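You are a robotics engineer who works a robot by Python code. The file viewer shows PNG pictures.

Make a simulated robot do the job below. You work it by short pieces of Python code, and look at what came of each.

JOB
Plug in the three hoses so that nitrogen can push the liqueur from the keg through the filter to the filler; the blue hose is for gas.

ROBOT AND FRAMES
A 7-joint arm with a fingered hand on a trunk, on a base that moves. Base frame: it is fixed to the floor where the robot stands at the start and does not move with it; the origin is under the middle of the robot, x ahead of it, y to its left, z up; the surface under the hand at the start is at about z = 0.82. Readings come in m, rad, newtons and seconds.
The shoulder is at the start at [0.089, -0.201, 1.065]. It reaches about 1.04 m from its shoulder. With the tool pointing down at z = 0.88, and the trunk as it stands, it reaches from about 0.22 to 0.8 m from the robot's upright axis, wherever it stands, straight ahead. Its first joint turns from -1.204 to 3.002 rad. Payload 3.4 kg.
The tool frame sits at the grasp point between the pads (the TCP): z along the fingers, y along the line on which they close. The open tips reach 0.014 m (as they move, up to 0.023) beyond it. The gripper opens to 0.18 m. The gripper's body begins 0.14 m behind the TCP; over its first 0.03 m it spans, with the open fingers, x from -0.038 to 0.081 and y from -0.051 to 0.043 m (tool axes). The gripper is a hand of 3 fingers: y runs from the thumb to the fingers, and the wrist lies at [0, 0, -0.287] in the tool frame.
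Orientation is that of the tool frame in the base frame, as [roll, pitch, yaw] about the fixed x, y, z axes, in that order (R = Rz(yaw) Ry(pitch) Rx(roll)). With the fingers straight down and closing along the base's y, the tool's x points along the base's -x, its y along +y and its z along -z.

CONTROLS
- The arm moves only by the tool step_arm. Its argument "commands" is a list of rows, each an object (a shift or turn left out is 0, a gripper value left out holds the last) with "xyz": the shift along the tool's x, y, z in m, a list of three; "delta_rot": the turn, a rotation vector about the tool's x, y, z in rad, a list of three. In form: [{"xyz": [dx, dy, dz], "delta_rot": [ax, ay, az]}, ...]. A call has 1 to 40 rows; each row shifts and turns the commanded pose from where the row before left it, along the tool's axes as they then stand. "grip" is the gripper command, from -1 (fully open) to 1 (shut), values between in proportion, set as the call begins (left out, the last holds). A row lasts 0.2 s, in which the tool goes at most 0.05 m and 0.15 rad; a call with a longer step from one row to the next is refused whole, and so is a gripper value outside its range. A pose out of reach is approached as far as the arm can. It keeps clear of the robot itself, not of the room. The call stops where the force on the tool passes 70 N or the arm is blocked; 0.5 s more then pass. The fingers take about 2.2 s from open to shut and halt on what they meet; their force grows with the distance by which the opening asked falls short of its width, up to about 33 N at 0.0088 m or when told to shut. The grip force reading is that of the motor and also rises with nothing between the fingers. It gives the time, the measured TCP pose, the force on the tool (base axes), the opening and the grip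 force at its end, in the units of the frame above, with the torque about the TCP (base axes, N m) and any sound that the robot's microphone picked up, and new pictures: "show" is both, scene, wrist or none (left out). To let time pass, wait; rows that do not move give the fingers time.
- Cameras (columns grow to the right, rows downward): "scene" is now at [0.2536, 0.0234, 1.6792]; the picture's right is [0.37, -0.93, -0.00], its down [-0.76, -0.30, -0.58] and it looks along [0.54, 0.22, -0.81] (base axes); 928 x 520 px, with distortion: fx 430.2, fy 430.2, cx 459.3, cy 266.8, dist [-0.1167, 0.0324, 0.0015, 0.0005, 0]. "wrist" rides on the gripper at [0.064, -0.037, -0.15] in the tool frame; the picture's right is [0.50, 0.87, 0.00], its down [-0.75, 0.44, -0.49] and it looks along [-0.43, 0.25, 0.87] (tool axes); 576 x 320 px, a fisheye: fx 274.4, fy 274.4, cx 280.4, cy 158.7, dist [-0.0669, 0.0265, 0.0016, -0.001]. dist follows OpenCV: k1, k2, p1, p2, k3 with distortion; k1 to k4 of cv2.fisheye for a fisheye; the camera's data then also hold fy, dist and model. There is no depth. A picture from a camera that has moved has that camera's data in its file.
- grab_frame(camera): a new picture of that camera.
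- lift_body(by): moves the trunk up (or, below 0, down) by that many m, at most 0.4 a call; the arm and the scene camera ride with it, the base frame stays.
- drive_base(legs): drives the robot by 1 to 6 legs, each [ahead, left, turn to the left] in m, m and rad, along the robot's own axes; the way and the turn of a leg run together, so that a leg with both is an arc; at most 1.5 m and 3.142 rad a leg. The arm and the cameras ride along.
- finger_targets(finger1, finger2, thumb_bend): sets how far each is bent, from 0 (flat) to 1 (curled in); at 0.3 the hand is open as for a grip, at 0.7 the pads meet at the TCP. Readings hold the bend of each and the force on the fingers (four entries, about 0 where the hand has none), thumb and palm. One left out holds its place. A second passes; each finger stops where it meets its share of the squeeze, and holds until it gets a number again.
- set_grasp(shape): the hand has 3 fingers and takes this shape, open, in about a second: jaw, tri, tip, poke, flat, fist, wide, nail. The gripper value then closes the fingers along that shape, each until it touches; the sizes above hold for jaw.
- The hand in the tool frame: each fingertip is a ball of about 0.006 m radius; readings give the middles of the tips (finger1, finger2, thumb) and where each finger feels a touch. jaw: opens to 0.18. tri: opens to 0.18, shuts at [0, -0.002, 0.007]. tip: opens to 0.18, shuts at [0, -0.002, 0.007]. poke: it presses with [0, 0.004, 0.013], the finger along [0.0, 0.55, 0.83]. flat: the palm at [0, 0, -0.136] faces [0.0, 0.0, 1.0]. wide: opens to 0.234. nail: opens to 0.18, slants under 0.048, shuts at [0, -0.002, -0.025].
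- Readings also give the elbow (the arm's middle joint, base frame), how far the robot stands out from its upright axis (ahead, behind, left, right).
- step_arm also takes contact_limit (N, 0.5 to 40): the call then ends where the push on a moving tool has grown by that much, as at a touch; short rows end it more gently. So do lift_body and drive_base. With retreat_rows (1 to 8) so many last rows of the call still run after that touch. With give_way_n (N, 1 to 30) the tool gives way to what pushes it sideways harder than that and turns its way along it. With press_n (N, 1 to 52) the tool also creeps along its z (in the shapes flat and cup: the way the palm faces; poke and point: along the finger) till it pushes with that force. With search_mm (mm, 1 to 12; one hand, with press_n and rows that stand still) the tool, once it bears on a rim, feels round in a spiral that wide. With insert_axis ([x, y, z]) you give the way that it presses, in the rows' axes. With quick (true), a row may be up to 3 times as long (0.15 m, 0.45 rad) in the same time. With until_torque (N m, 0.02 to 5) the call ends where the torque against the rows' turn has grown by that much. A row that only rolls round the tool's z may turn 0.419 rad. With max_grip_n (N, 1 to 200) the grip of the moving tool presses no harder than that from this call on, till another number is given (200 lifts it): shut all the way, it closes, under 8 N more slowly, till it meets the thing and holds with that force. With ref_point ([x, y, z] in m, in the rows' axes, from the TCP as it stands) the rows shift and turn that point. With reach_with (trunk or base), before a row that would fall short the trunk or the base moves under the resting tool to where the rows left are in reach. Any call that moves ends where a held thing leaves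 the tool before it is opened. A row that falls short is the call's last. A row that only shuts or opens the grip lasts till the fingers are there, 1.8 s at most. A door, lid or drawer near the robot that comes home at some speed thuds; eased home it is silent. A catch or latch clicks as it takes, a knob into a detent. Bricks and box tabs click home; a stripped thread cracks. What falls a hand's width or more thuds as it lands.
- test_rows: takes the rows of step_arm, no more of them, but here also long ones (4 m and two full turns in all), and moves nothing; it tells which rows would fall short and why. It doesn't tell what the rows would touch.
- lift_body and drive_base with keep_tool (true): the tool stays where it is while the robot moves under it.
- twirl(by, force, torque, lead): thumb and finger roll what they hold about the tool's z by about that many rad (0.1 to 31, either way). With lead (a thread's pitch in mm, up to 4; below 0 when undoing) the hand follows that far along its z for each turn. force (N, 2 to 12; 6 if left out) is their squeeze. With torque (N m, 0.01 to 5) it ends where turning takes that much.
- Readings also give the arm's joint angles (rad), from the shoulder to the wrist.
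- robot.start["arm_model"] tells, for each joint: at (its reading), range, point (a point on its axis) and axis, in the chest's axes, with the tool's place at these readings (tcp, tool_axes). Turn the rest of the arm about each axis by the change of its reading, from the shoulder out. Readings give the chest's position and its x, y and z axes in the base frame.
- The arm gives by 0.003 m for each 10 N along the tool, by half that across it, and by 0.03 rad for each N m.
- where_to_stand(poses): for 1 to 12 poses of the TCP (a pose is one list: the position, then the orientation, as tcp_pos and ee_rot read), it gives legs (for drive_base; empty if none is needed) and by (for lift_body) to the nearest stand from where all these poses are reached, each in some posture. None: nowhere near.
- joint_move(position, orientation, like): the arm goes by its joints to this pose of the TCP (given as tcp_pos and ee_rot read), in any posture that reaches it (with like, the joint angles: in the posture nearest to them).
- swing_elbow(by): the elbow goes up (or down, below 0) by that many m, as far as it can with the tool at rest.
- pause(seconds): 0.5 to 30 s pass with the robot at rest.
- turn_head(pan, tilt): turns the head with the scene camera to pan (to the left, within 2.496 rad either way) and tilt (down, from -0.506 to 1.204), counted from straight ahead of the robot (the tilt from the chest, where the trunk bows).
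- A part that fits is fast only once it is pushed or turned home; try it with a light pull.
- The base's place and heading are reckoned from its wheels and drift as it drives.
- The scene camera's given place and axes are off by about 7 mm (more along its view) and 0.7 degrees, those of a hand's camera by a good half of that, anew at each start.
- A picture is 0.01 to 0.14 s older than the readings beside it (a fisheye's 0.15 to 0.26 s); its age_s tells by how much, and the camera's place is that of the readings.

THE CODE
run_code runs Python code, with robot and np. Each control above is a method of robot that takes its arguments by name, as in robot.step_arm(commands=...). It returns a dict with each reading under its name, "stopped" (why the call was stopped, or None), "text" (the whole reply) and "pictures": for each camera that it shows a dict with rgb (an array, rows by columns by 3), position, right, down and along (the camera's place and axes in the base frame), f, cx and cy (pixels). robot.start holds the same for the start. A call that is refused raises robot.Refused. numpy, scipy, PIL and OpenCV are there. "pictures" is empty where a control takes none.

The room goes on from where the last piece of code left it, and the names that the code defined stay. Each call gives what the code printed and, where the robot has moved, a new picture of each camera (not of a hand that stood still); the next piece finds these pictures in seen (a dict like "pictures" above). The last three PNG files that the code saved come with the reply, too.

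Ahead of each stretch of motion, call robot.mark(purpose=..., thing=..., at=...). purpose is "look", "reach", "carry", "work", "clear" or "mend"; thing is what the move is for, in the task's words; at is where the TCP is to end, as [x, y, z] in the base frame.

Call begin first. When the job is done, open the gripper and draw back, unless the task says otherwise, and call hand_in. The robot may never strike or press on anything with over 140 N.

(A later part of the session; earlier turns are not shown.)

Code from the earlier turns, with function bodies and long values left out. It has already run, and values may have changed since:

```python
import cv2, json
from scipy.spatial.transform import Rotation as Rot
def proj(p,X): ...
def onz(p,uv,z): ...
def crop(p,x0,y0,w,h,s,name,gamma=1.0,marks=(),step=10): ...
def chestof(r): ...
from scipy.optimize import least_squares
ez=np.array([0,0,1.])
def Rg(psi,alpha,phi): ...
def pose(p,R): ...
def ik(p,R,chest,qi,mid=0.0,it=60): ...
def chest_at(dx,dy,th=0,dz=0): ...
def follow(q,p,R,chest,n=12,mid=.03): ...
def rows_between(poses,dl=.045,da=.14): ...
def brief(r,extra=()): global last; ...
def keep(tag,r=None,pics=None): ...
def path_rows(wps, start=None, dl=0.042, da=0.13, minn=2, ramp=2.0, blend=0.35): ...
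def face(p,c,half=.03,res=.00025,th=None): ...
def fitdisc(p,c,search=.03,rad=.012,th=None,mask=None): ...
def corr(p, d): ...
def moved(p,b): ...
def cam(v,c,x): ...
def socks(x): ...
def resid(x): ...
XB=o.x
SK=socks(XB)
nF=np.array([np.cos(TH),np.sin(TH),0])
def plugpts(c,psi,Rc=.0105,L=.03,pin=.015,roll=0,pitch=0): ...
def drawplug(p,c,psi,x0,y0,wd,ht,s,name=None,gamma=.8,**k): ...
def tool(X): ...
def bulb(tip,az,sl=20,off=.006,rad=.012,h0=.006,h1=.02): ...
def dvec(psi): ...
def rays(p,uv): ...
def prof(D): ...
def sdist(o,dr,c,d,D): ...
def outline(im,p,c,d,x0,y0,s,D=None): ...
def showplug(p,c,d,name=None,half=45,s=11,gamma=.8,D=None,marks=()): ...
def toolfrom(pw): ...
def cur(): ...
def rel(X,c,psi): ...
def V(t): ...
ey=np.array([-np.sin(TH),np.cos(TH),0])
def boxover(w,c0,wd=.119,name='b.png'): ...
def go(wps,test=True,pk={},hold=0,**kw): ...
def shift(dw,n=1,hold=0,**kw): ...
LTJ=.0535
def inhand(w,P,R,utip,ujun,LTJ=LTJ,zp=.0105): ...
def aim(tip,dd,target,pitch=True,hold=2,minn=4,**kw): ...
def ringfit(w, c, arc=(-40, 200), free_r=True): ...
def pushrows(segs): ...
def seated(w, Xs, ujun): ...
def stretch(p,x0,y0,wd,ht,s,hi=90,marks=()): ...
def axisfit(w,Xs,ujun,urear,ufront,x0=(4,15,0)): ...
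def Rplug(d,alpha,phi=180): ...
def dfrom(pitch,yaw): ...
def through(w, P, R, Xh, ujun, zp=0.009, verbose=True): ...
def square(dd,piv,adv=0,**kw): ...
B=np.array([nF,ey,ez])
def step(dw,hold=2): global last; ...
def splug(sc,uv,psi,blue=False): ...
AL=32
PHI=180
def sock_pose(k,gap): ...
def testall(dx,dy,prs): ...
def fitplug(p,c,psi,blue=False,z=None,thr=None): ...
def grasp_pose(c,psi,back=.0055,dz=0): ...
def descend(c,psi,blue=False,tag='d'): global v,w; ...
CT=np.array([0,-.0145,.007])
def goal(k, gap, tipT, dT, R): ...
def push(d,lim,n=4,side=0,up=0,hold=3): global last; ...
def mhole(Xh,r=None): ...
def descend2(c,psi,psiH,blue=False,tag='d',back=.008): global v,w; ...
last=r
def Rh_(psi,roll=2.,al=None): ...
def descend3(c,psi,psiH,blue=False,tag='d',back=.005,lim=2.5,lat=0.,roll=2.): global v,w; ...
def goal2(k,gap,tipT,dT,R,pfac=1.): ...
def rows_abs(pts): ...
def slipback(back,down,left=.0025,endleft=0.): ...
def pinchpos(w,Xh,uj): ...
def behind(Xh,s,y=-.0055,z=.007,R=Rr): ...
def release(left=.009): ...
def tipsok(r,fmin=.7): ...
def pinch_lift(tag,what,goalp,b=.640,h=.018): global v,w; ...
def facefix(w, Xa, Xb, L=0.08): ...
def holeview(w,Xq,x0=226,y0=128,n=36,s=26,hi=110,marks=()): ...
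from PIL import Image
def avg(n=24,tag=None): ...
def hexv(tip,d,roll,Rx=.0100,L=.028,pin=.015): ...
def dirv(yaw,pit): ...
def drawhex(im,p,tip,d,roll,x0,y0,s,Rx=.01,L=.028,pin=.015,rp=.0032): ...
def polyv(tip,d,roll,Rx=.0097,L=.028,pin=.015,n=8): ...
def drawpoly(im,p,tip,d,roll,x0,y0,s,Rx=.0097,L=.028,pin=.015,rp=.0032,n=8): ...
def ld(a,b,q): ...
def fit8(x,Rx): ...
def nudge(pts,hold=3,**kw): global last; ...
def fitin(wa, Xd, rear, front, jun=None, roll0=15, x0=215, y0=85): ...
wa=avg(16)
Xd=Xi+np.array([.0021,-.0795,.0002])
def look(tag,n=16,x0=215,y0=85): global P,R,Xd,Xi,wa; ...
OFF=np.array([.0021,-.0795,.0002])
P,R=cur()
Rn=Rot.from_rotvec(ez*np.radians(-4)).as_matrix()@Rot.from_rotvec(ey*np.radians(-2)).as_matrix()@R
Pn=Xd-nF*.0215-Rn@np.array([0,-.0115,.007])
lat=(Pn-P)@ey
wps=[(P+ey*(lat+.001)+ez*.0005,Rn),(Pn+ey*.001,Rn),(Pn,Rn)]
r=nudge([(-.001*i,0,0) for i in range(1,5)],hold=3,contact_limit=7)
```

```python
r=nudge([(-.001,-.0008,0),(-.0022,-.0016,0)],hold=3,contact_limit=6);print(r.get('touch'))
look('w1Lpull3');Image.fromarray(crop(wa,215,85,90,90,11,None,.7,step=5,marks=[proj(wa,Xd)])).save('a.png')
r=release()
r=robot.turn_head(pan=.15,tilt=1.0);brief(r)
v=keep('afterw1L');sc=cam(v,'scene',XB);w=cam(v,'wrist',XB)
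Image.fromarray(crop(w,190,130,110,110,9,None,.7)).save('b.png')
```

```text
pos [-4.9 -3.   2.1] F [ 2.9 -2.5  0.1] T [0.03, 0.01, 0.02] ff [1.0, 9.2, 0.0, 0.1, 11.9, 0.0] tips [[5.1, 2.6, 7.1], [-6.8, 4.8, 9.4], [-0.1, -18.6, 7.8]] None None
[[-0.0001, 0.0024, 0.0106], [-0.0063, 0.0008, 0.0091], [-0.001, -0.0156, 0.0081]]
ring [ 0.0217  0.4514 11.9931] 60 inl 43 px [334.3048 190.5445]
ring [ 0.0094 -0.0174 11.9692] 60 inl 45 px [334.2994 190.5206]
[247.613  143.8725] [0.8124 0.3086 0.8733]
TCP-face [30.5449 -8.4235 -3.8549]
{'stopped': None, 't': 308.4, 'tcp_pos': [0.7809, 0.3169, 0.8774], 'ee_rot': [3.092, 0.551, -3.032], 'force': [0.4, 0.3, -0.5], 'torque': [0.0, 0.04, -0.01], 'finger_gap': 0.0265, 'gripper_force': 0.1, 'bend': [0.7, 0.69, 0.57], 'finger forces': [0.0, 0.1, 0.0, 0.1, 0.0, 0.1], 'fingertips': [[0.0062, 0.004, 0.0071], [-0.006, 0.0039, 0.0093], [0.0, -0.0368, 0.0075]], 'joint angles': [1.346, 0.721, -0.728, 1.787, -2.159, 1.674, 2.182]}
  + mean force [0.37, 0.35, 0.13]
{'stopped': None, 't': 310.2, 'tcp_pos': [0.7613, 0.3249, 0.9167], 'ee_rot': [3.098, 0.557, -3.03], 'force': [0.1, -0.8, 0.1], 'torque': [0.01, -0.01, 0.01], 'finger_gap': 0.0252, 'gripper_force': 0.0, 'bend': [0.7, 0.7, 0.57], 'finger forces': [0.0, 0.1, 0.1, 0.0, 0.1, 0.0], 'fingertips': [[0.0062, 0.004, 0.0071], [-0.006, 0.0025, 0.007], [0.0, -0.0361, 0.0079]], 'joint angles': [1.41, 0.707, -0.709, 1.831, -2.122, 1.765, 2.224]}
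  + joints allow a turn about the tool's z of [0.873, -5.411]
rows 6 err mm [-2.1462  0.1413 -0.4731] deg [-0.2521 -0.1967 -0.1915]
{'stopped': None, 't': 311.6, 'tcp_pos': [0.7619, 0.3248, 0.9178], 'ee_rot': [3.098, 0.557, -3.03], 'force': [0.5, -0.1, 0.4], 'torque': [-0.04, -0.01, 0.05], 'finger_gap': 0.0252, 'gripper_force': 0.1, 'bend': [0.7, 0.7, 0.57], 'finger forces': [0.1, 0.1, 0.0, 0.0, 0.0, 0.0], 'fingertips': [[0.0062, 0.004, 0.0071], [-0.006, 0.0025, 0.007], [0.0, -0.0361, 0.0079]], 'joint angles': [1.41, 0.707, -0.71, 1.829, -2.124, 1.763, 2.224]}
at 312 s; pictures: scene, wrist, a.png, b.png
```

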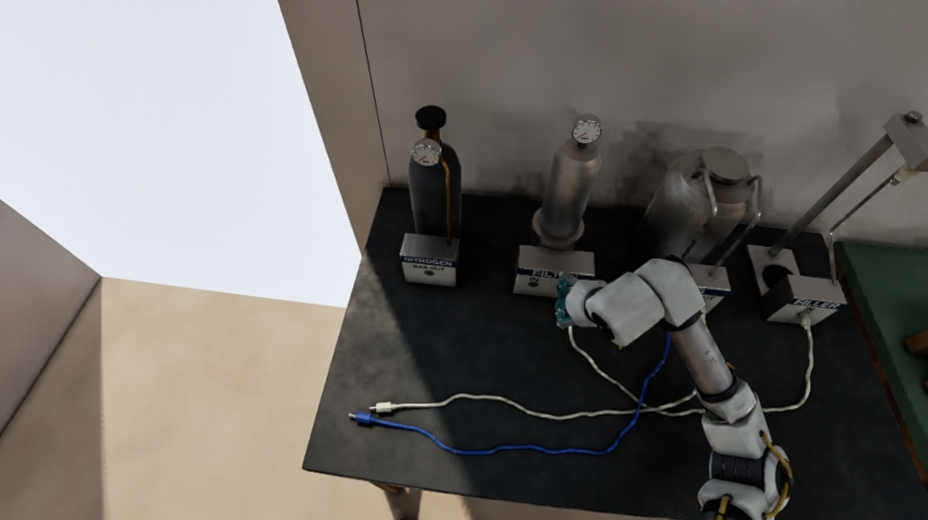

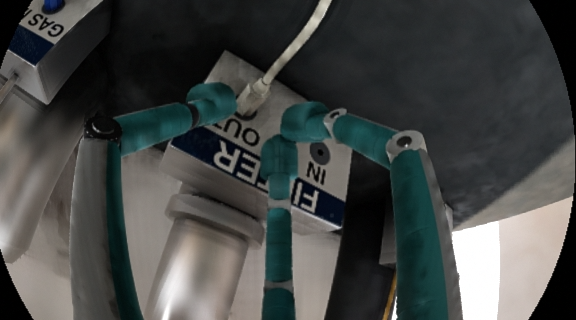

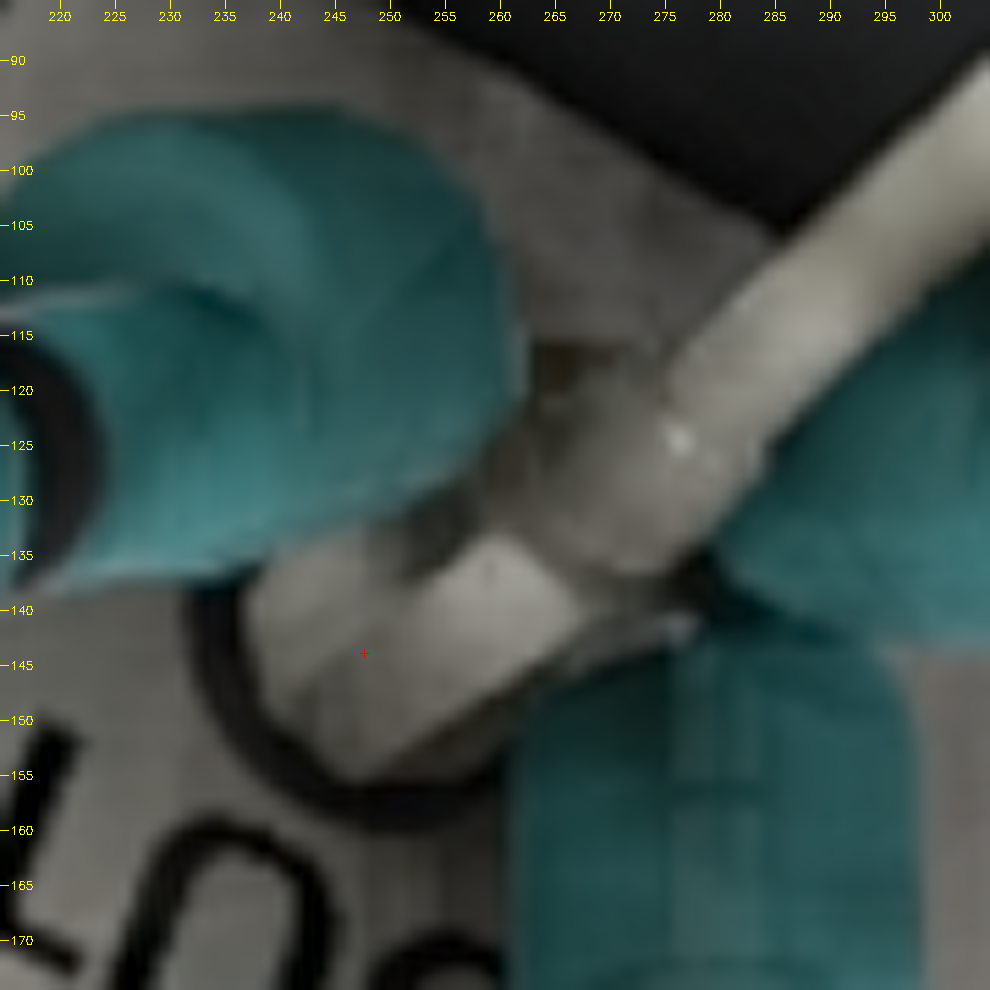

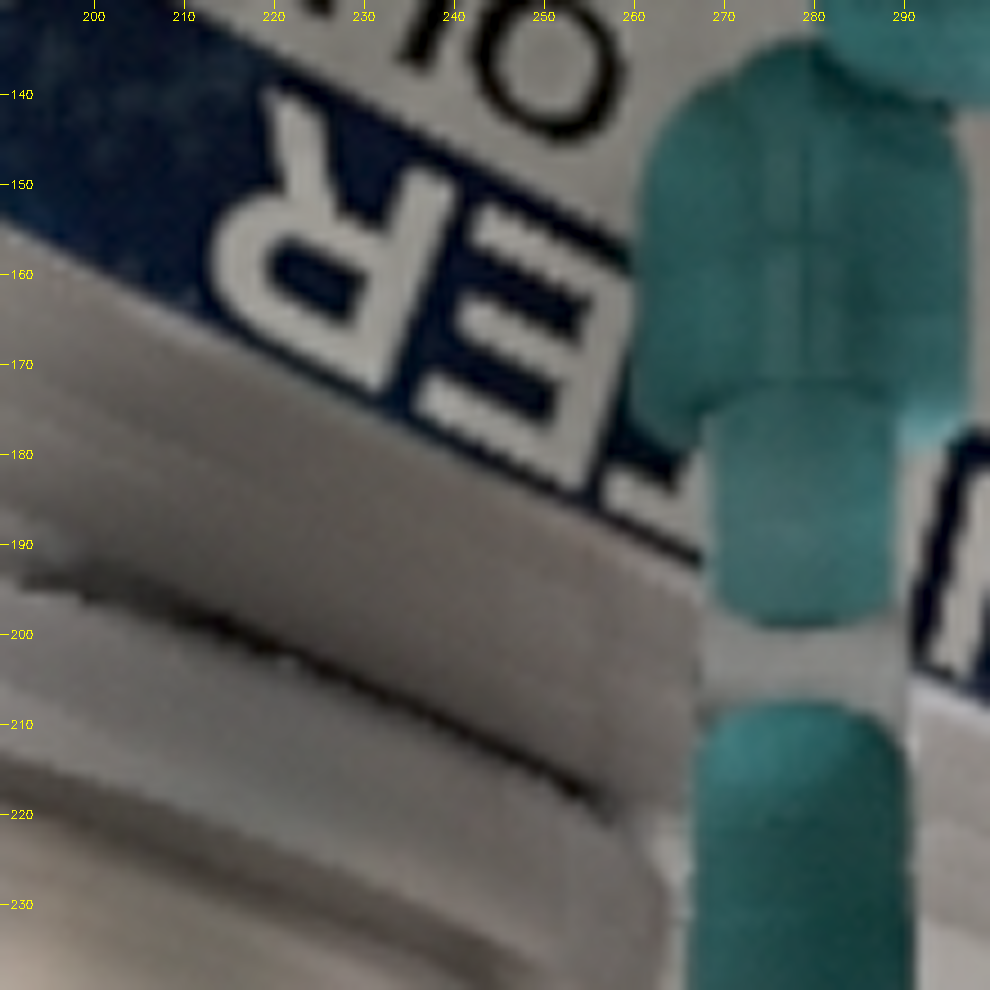

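```python
def avgs(n=12):
    ps=[robot.grab_frame(camera='scene')['pictures']['scene'] for i in range(n)]
    q=dict(ps[-1]);q['rgb']=np.mean([p['rgb'].astype(float) for p in ps],axis=0)
    return corr(q,XB[0:6])
sa=avgs()
cW,psW=splug(sa,(384,407),99);cB,psB=splug(sa,(364,418),98,blue=True);print(cW,psW,cB,psB)
im=crop(sa,335,375,110,70,10,None,.8);outline(im,sa,cW,dvec(psW),335,375,10);outline(im,sa,cB,dvec(psB),335,375,10)
Image.fromarray(im).save('a.png')
Image.fromarray(crop(sa,380,230,400,250,3,None,.7,step=20)).save('b.png')
print(rel(cB,cW,psW))
for uv in[(303,468),(385,186),(348,308),(500,497)]: print(uv,onz(sa,uv,.82))
hw=[(395,406),(420,405),(445,402),(460,395),(500,398),(530,412),(560,417),(600,412),(640,411),(680,402),(697,392)]
hb=[(378,422),(405,427),(430,435),(450,450),(480,453),(520,447),(560,451),(605,452),(635,420),(645,385),(665,360),(670,335)]
print(np.array([onz(sa,u,.824) for u in hw]).round(3));print(np.array([onz(sa,u,.824) for u in hb]).round(3))
print(AL,PHI,CT)
```

```text
[0.5108 0.6588 0.8305] 103.9428468047061 [0.483  0.6938 0.8305] 87.8964849901175
[[40.7105 18.5223  0.    ]]
(303, 468) [0.3724 0.7839 0.82  ]
(385, 186) [1.0903 0.8022 0.82  ]
(348, 308) [0.715  0.7931 0.82  ]
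(500, 497) [0.3842 0.4122 0.82  ]
[[0.517 0.637 0.824]
 [0.527 0.588 0.824]
 [0.54  0.54  0.824]
 [0.559 0.513 0.824]
 [0.565 0.433 0.824]
 [0.546 0.371 0.824]
 [0.544 0.312 0.824]
 [0.565 0.233 0.824]
 [0.577 0.152 0.824]
 [0.606 0.067 0.824]
 [0.632 0.029 0.824]]
[[0.48  0.663 0.824]
 [0.48  0.608 0.824]
 [0.473 0.558 0.824]
 [0.451 0.515 0.824]
 [0.455 0.458 0.824]
 [0.477 0.385 0.824]
 [0.48  0.309 0.824]
 [0.489 0.223 0.824]
 [0.558 0.162 0.824]
 [0.633 0.138 0.824]
 [0.694 0.091 0.824]
 [0.755 0.075 0.824]]
32 180 [ 0.     -0.0145  0.007 ]
at 312 s; pictures: a.png, b.png
```

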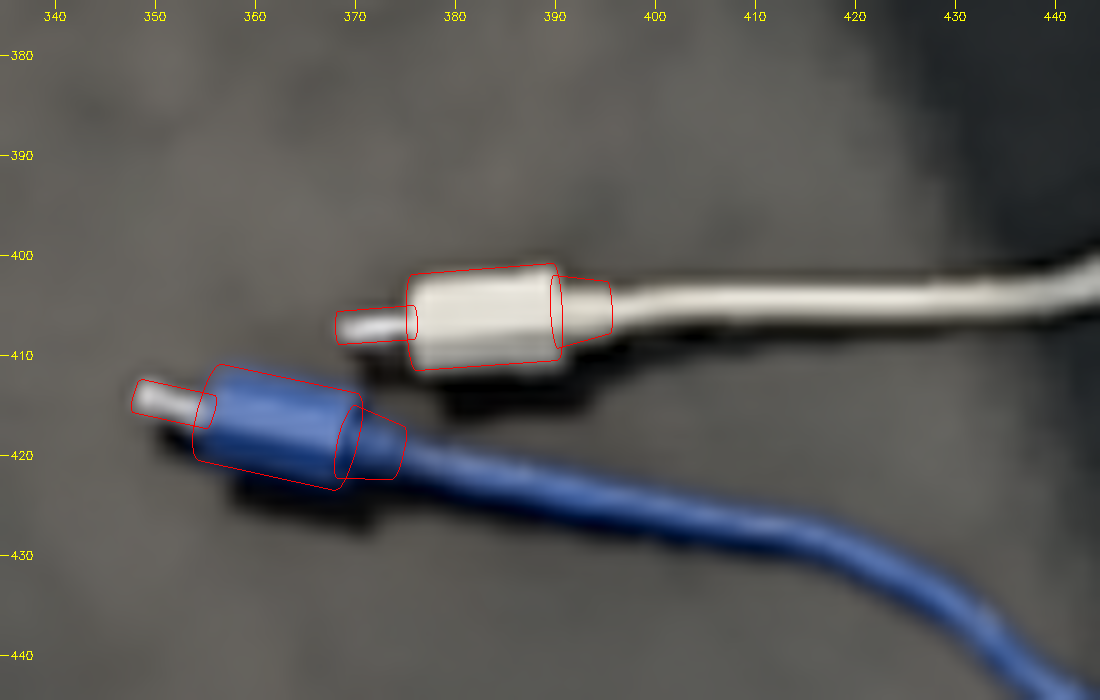

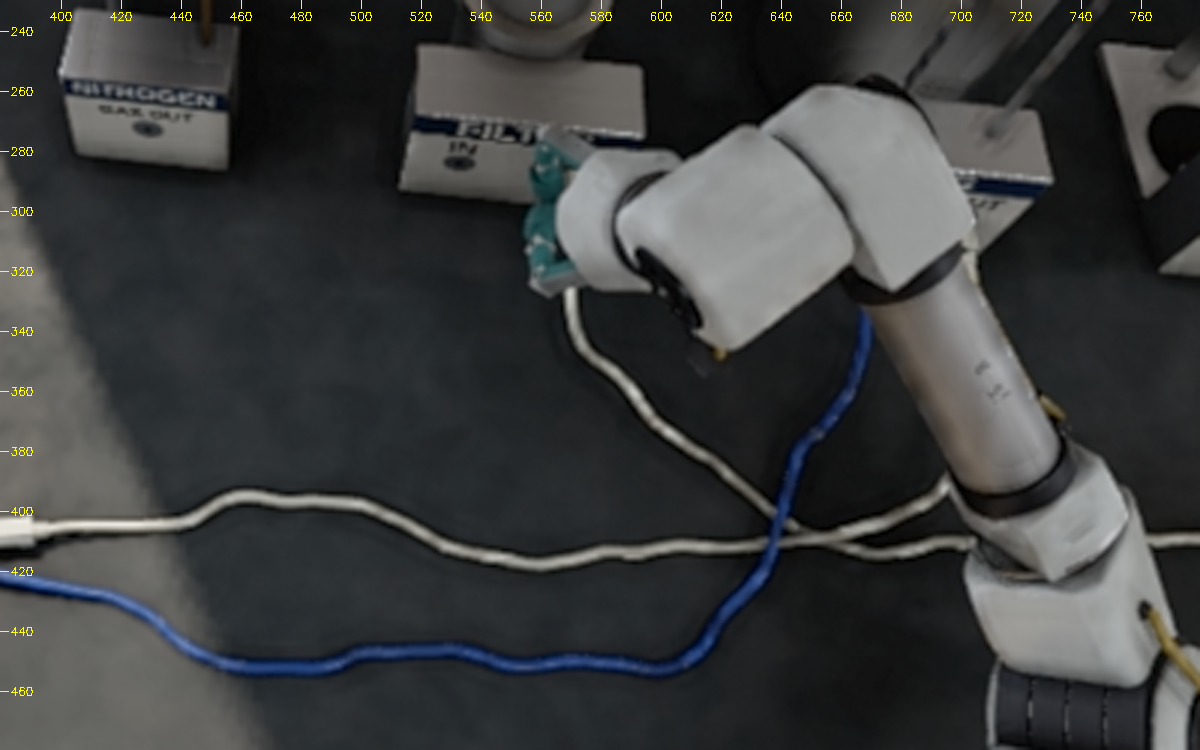

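```python
print(proj(sa,SK['N2']),proj(sa,SK['Fin']))
def fitin2(wq,P,R,Xd,rear,front,jun=None,roll0=15):
    def mod(x):
        d=dirv(np.radians(x[1]),np.radians(x[2]));tp=Xd+d*x[0]*1e-3+ey*x[4]*1e-3+ez*x[5]*1e-3;return tp,d
    def f(x):
        tp,d=mod(x);Fv,Rv,l,u=polyv(tp,d,np.radians(x[3]),.0095);fr=proj(wq,Fv);r_=proj(wq,Rv);res=[x[4]*1.5,x[5]*1.5]
        for i,q in rear.items(): res+=list(r_[i]-q)
        for i,q in front.items(): res+=list(fr[i]-q)
        if jun is not None: res+=list(.6*(proj(wq,tp-d*LTJ)-jun))
        return res
    o=least_squares(f,[6,0,3,roll0,0,0]);x=o.x;tp,d=mod(x)
    a=(tp-P)@R;b=(tp-d*LTJ-P)@R;m=b+(a-b)*(0-b[0])/(a[0]-b[0])
    print('depth,yaw,pitch,roll,dy,dz',x.round(1),'cost',round(o.cost,2),'axis at x=0',(m*1e3).round(1),'behind centre %.1f'%(np.linalg.norm(a-m)*1e3-29))
vv=V('w1Ls13');wq=cam(vv,'wrist',XB);Pq,Rq=toolfrom(vv['wrist'])
Xq=ringfit(wq,SK['Fin'],(0,360));Xq=ringfit(wq,Xq,(0,360))+OFF
fitin2(wq,Pq,Rq,Xq,{0:(284,118),7:(273,111),5:(270,94.7)},{0:(259,145.5),7:(249.3,140.2)},(292,94))
# path to the white plug
P,R=cur();Rh=Rh_(psW,2);ph=cW-.004*dvec(psW)-Rh@CT+[0,0,.025]
wps=[(np.array([.70,.40,.935]),Rh_(20,2)),(np.array([.58,.56,.915]),Rh_(70,2)),(ph+[0,0,.015],Rh),(ph,Rh)]
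rows=path_rows(wps); print(len(rows),robot.test_rows(commands=rows)['text'])
```

```text
[429.0336 272.3992] [532.7503 283.6814]
ring [ 0.9976 -0.1104 11.9888] 60 inl 43 px [339.051  192.0191]
ring [-0.0238  0.0273 12.0293] 60 inl 48 px [339.0719 192.0603]
depth,yaw,pitch,roll,dy,dz [ 3.3  0.7  3.6 18.2 -0.  -0.1] cost 0.44 axis at x=0 [  0.  -10.1   6.4] behind centre -3.8
17 every row is in reach
fingertips at the last pose, as now bent (base frame): [[0.494, 0.645, 0.854], [0.493, 0.655, 0.86], [0.532, 0.66, 0.855]]
at 312 s; pictures: scene, wrist
```

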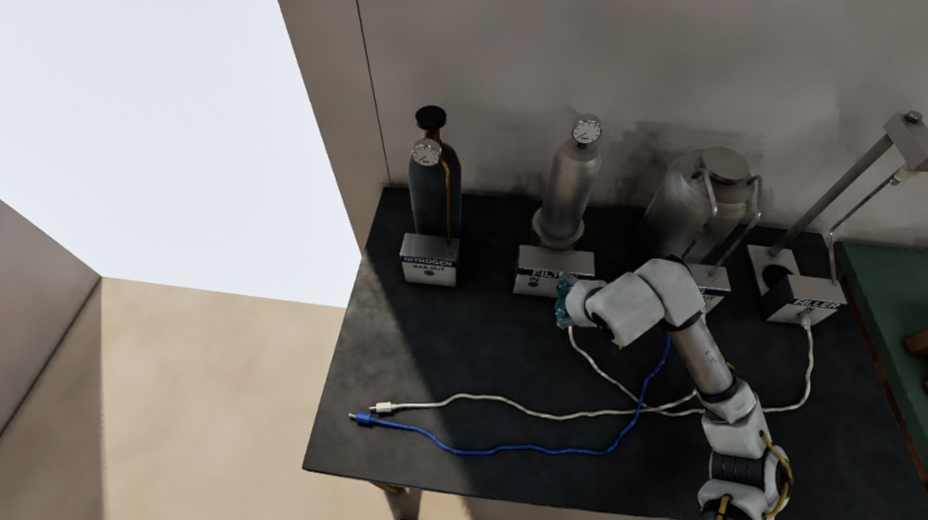

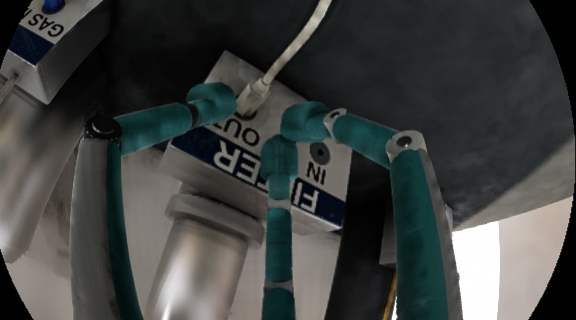

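```python
robot.mark(purpose="reach",thing="free end of the white hose from the keg",at=[float(x) for x in ph-[0,0,.025]])
r=go(wps,hold=3)
keep('w2Lh');wa=avg(12);w=wa
c1,ps1,_=fitplug(w,cW,psW);print(c1,ps1)
cb1,pb1,_=fitplug(w,cB,psB,True);print(cb1,pb1)
P,R=cur();T=P+np.array(last['fingertips'])@R.T;print(rel(T,c1,ps1))
showplug(w,c1,dvec(ps1),'a.png',half=60,s=8,marks=list(proj(w,T)))
```

```text
{'stopped': None, 't': 315.6, 'tcp_pos': [0.4971, 0.6484, 0.8636], 'ee_rot': [3.102, 0.56, -1.35], 'force': [0.1, -0.4, 0.9], 'torque': [0.0, 0.01, 0.0], 'finger_gap': 0.0252, 'gripper_force': 0.1, 'bend': [0.7, 0.7, 0.57], 'finger forces': [0.1, 0.1, 0.1, 0.0, 0.0, 0.0], 'fingertips': [[0.0062, 0.004, 0.0071], [-0.006, 0.0025, 0.007], [0.0, -0.0361, 0.0079]], 'joint angles': [1.358, 0.255, -0.986, 1.841, -1.656, 1.599, 1.208]}
  + mean force [-0.03, 0.4, -0.28]
  + joints allow a turn about the tool's z of [1.92, -4.189]
rows 17 err mm [-1.7048  0.5336  1.6612] deg [ 0.1215 -0.0504 -0.0903]
[0.5119 0.6581 0.8305] 103.99349944659907
[0.4859 0.6927 0.8305] 88.03174445345506
[[ -6.9302  20.1213  23.0939]
 [  3.3641  18.3758  29.5809]
 [ -1.3474 -20.0578  24.3435]]
at 316 s; pictures: scene, wrist, a.png
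```

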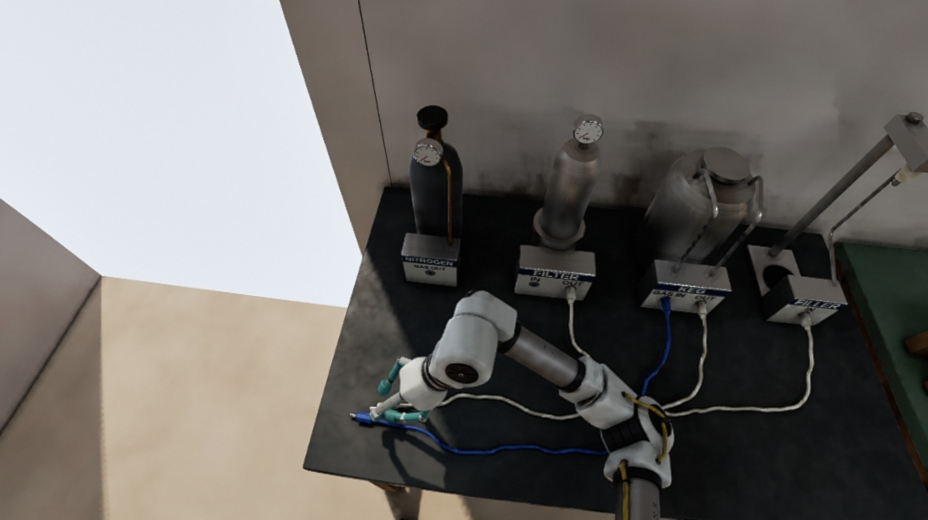

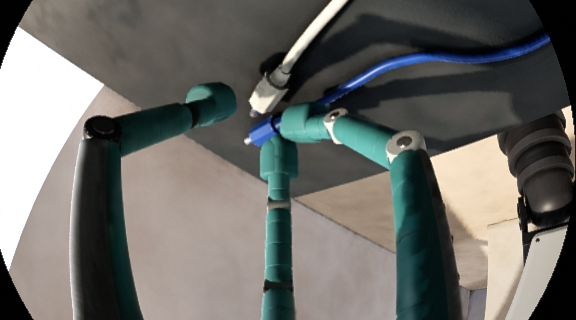

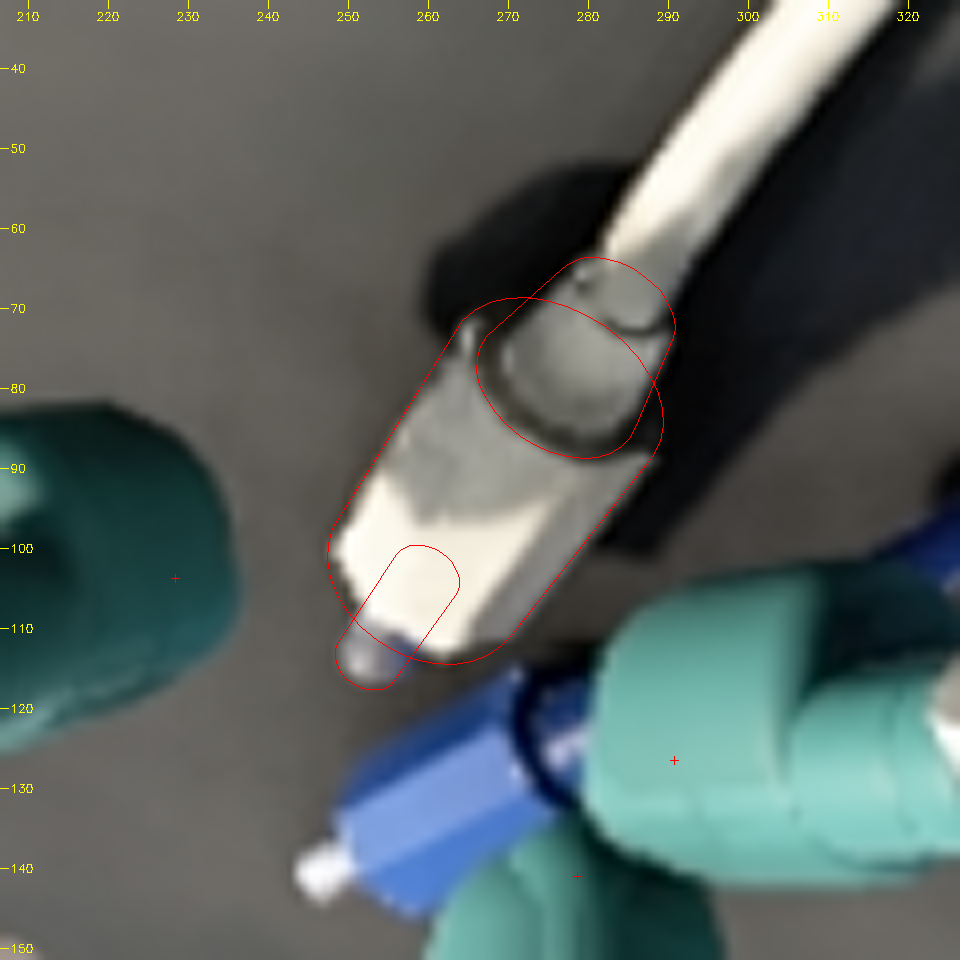

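```python
c2,ps2,rr=descend3(c1,ps1,ps1,False,'w2Ld',back=.0045,lim=2.2,lat=-.0006)
```

```text
{'stopped': "stopped in row 9: the force on the tool changed by as much as was asked; the commanded pose now lies on the row's line, as far along as the tool got", 't': 318.0, 'tcp_pos': [0.5006, 0.6451, 0.8364], 'ee_rot': [3.103, 0.56, -1.349], 'force': [-0.4, -0.7, 2.5], 'torque': [0.0, -0.01, 0.05], 'finger_gap': 0.0227, 'gripper_force': 1.7, 'bend': [0.7, 0.7, 0.57], 'finger forces': [2.7, 0.0, 0.0, 0.0, 0.0, 0.1], 'fingertips': [[0.005, 0.003, 0.0078], [-0.006, 0.0025, 0.007], [0.0001, -0.0355, 0.0066]], 'joint angles': [1.314, 0.281, -1.007, 1.843, -1.686, 1.566, 1.169]}
  + touch [[0.0049, 0.0001, 0.014], None, None]
  + joints allow a turn about the tool's z of [1.92, -4.014]
  + stopped in row 9 the force on the tool changed by as much as was asked; the commanded pose now lies on the row's line, as far along as the tool got
rows 9 err mm [ 0.0156 -1.7207  7.4612] deg [ 0.1322 -0.0977 -0.1141]
{'stopped': None, 't': 318.5, 'tcp_pos': [0.5015, 0.6456, 0.8352], 'ee_rot': [3.103, 0.56, -1.351], 'force': [0.0, 0.1, 0.6], 'torque': [0.02, 0.0, -0.02], 'finger_gap': 0.0249, 'gripper_force': 0.3, 'bend': [0.7, 0.7, 0.57], 'finger forces': [0.7, 0.1, 0.0, 0.0, 0.0, 0.0], 'fingertips': [[0.0058, 0.004, 0.006], [-0.006, 0.0025, 0.007], [-0.0004, -0.0362, 0.0079]], 'joint angles': [1.314, 0.281, -1.007, 1.843, -1.686, 1.566, 1.168]}
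  + mean force [-0.33, 0.05, 1.68]
  + touch [[0.0075, -0.0004, 0.0129], None, None]
nail z 0.819324392199652
[0.5125 0.6591 0.8295] 104.65926324552913
[[-11.2166  17.8383  -2.5191]
 [ -0.7272  15.9931   2.8714]
 [ -5.5621 -22.4857  -2.2146]]
at 318 s; pictures: scene, wrist, a.png
```

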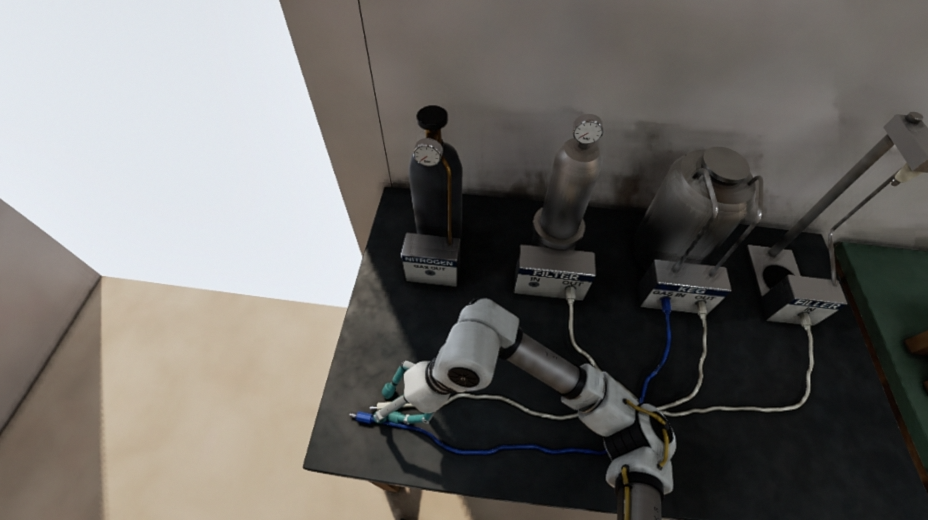

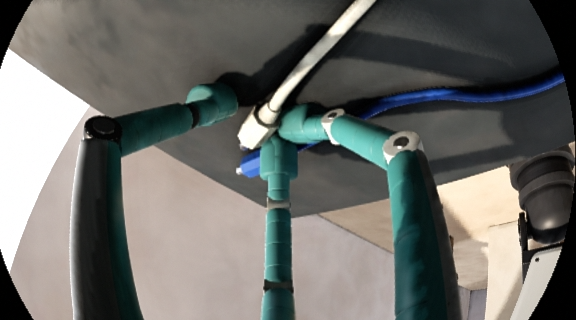

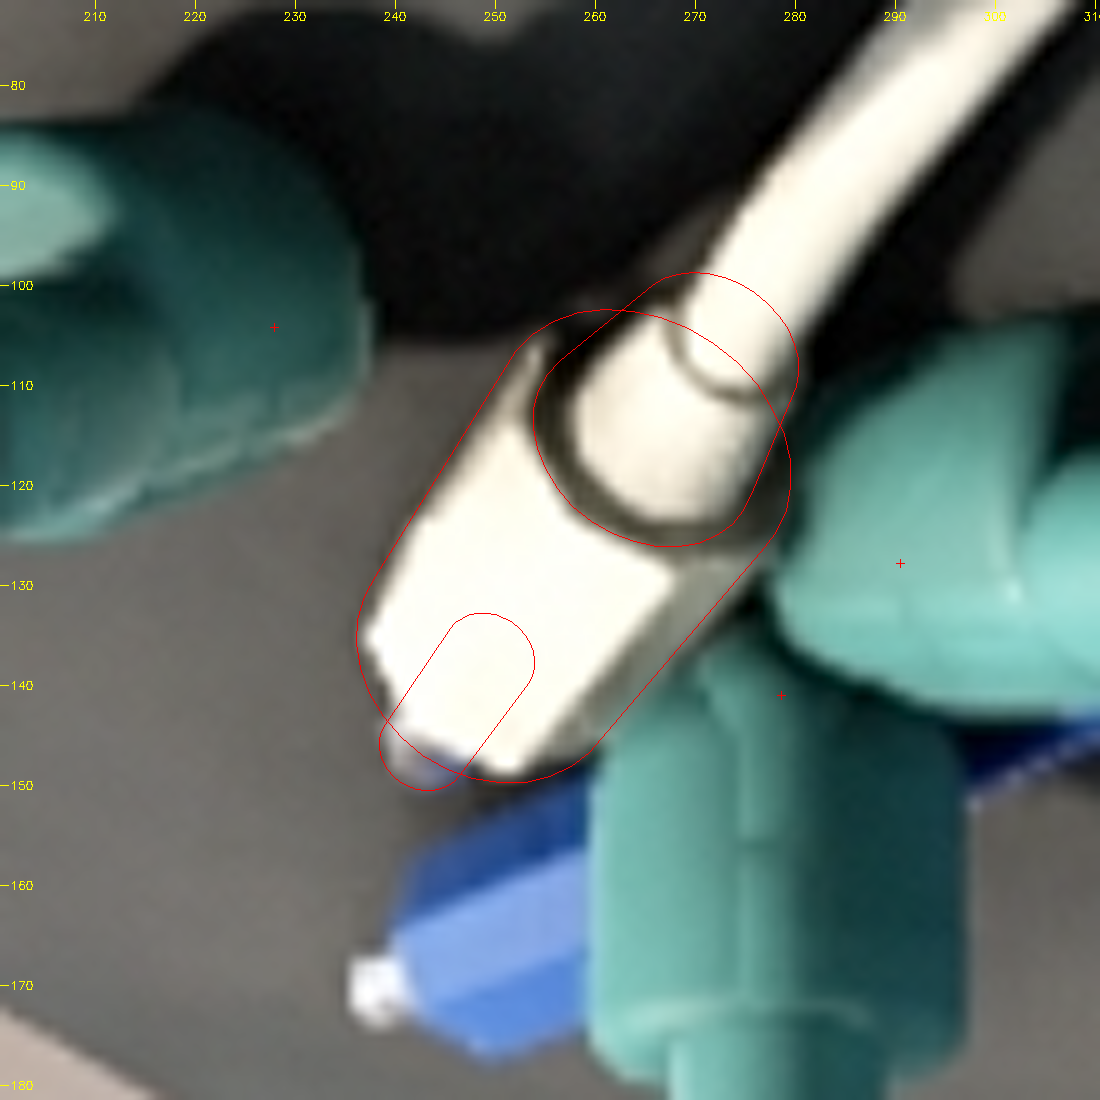

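```python
ok=pinch_lift('w2Ll','free end of the white hose from the keg',SK['Fin']-nF*.05,b=.640);print(ok)
wa=avg(16);Image.fromarray(crop(wa,225,82,80,80,13,None,.9,step=5)).save('a.png')
```

```text
{'stopped': None, 't': 319.9, 'tcp_pos': [0.5006, 0.6455, 0.8367], 'ee_rot': [3.101, 0.562, -1.352], 'force': [-1.7, -0.5, 3.1], 'torque': [0.02, 0.02, 0.01], 'finger_gap': 0.0111, 'gripper_force': 11.0, 'bend': [0.68, 0.7, 0.63], 'finger forces': [6.7, 6.1, 0.0, 0.0, 9.6, 0.0], 'fingertips': [[0.0111, 0.0025, 0.0052], [-0.0029, 0.0051, 0.0055], [-0.0003, -0.0201, 0.0068]], 'joint angles': [1.314, 0.281, -1.007, 1.843, -1.684, 1.566, 1.169]}
  + mean force [0.21, 0.12, 2.38]
  + touch [[0.0111, 0.0002, 0.007], [-0.0032, 0.0009, 0.0087], [0.0, -0.0175, 0.0065]]
NOT OK
False
at 320 s; pictures: scene, wrist, a.png
```

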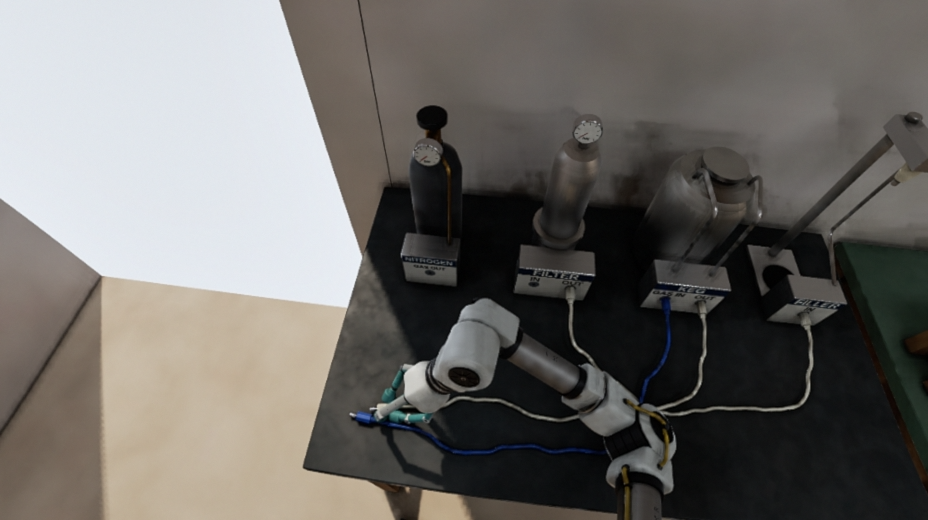

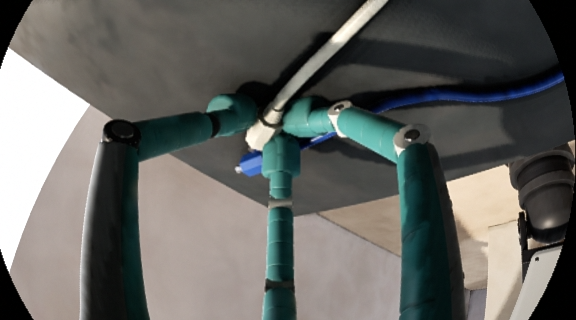

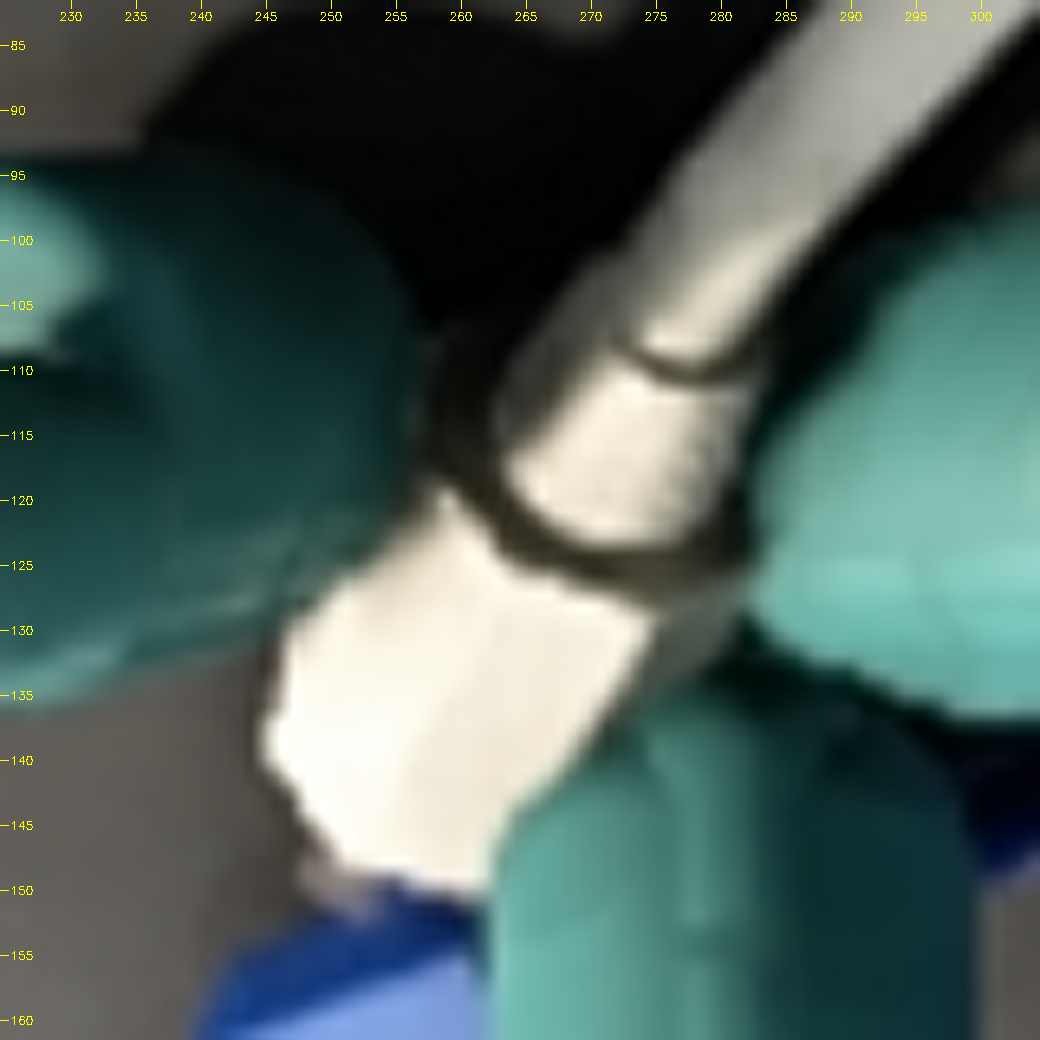

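```python
P,R=cur()
robot.mark(purpose="carry",thing="free end of the white hose from the keg",at=[float(x) for x in SK['Fin']-nF*.05])
r=go([(P+[0,0,.02],R)],pk=dict(dl=.007,ramp=1.5),hold=3);print(tipsok(r))
keep('w2Ll2');wa=avg(16);Image.fromarray(crop(wa,225,82,80,80,13,None,.9,step=5)).save('a.png')
```

```text
{'stopped': None, 't': 322.4, 'tcp_pos': [0.5014, 0.6451, 0.8567], 'ee_rot': [3.101, 0.562, -1.343], 'force': [-1.1, 1.0, -0.3], 'torque': [0.0, 0.02, 0.0], 'finger_gap': 0.011, 'gripper_force': 6.4, 'bend': [0.7, 0.7, 0.63], 'finger forces': [4.4, 2.6, 0.0, 0.1, 5.3, 0.0], 'fingertips': [[0.0061, -0.0003, 0.0072], [-0.0055, 0.0, 0.007], [0.0001, -0.0248, 0.0085]], 'joint angles': [1.346, 0.267, -0.991, 1.836, -1.656, 1.588, 1.182]}
  + mean force [0.16, -0.09, -0.56]
  + touch [[0.0052, -0.003, 0.0068], [-0.0032, -0.0032, 0.01], [0.0, -0.0208, 0.009]]
  + joints allow a turn about the tool's z of [1.92, -4.189]
rows 5 err mm [-1.3656 -0.4904 -0.0655] deg [ 0.1078 -0.0618  0.5621]
False
at 323 s; pictures: scene, wrist, a.png
```

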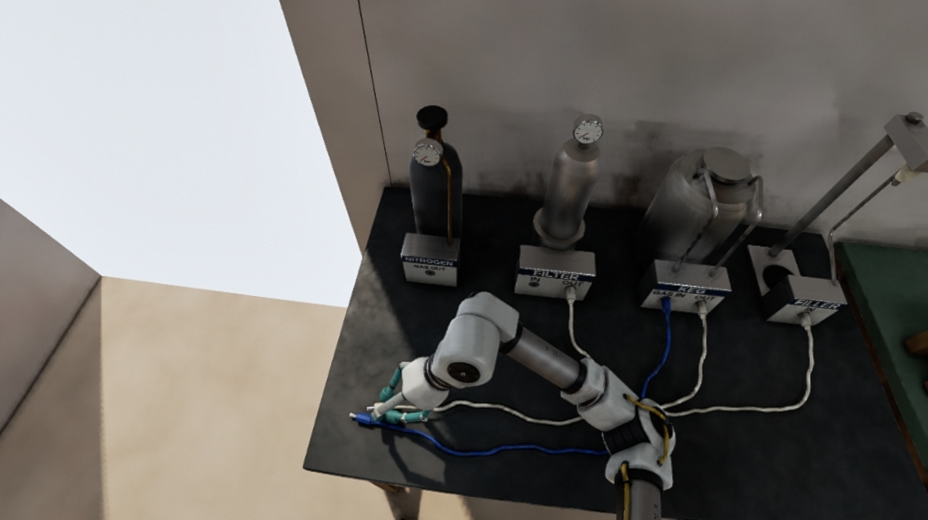

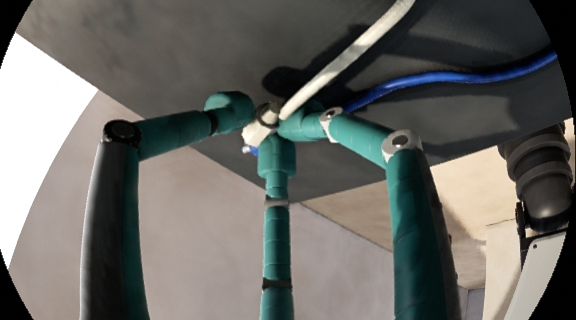

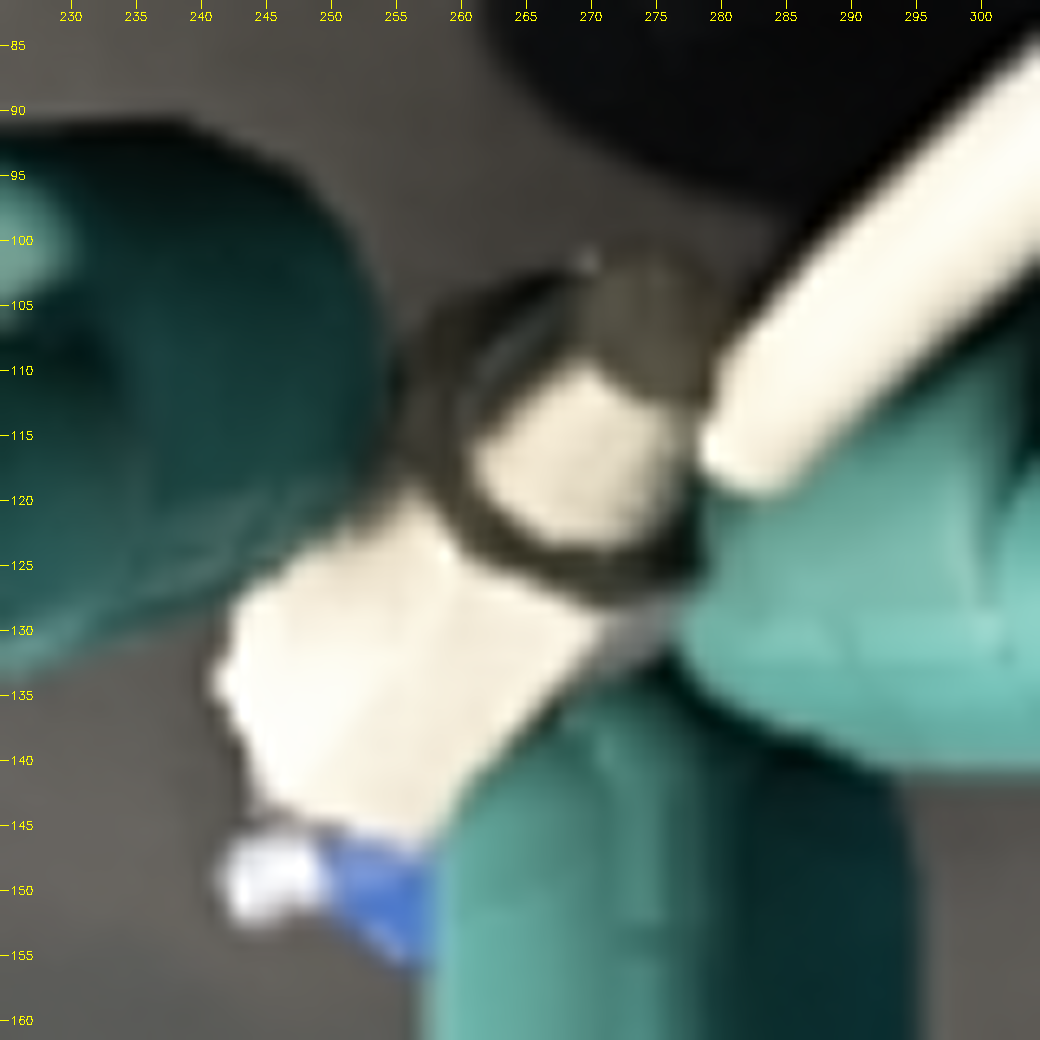

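```python
r=robot.pause(seconds=.6);brief(r)
keep('w2Ll3');wa=avg(8);Image.fromarray(crop(wa,225,72,90,90,11,None,.8,step=5)).save('a.png')
sa=avgs(8);Image.fromarray(crop(sa,340,370,130,80,9,None,.8)).save('b.png')
ims=[]
for t in ['bRl','bRl2','bRl3','bRl4','bRl5','bRl6','bRl7','bRl8']:
    ww=cam(V(t),'wrist',XB)
    im=crop(ww,225,72,90,90,4,None,.6);cv2.putText(im,t,(5,350),0,.6,(255,0,0),2);ims.append(im)
Image.fromarray(np.vstack([np.hstack(ims[i:i+4]) for i in range(0,len(ims),4)])).save('c.png')
```

```text
{'stopped': None, 't': 323.2, 'tcp_pos': [0.5014, 0.645, 0.8567], 'ee_rot': [3.101, 0.562, -1.343], 'force': [-0.5, 0.4, -0.6], 'torque': [0.02, 0.03, 0.03], 'finger_gap': 0.0111, 'gripper_force': 5.3, 'bend': [0.69, 0.71, 0.62], 'finger forces': [3.3, 2.3, 0.0, 0.0, 5.1, 0.0], 'fingertips': [[0.0105, 0.0004, 0.0065], [-0.0028, 0.0035, 0.0064], [0.0001, -0.0234, 0.0067]], 'joint angles': [1.346, 0.267, -0.991, 1.836, -1.656, 1.588, 1.182]}
  + mean force [-0.01, 0.16, -0.23]
  + touch [[0.0086, -0.0032, 0.0065], [-0.0024, -0.0014, 0.0109], [0.0014, -0.019, 0.0064]]
at 323 s; pictures: scene, wrist, a.png, b.png, c.png
```

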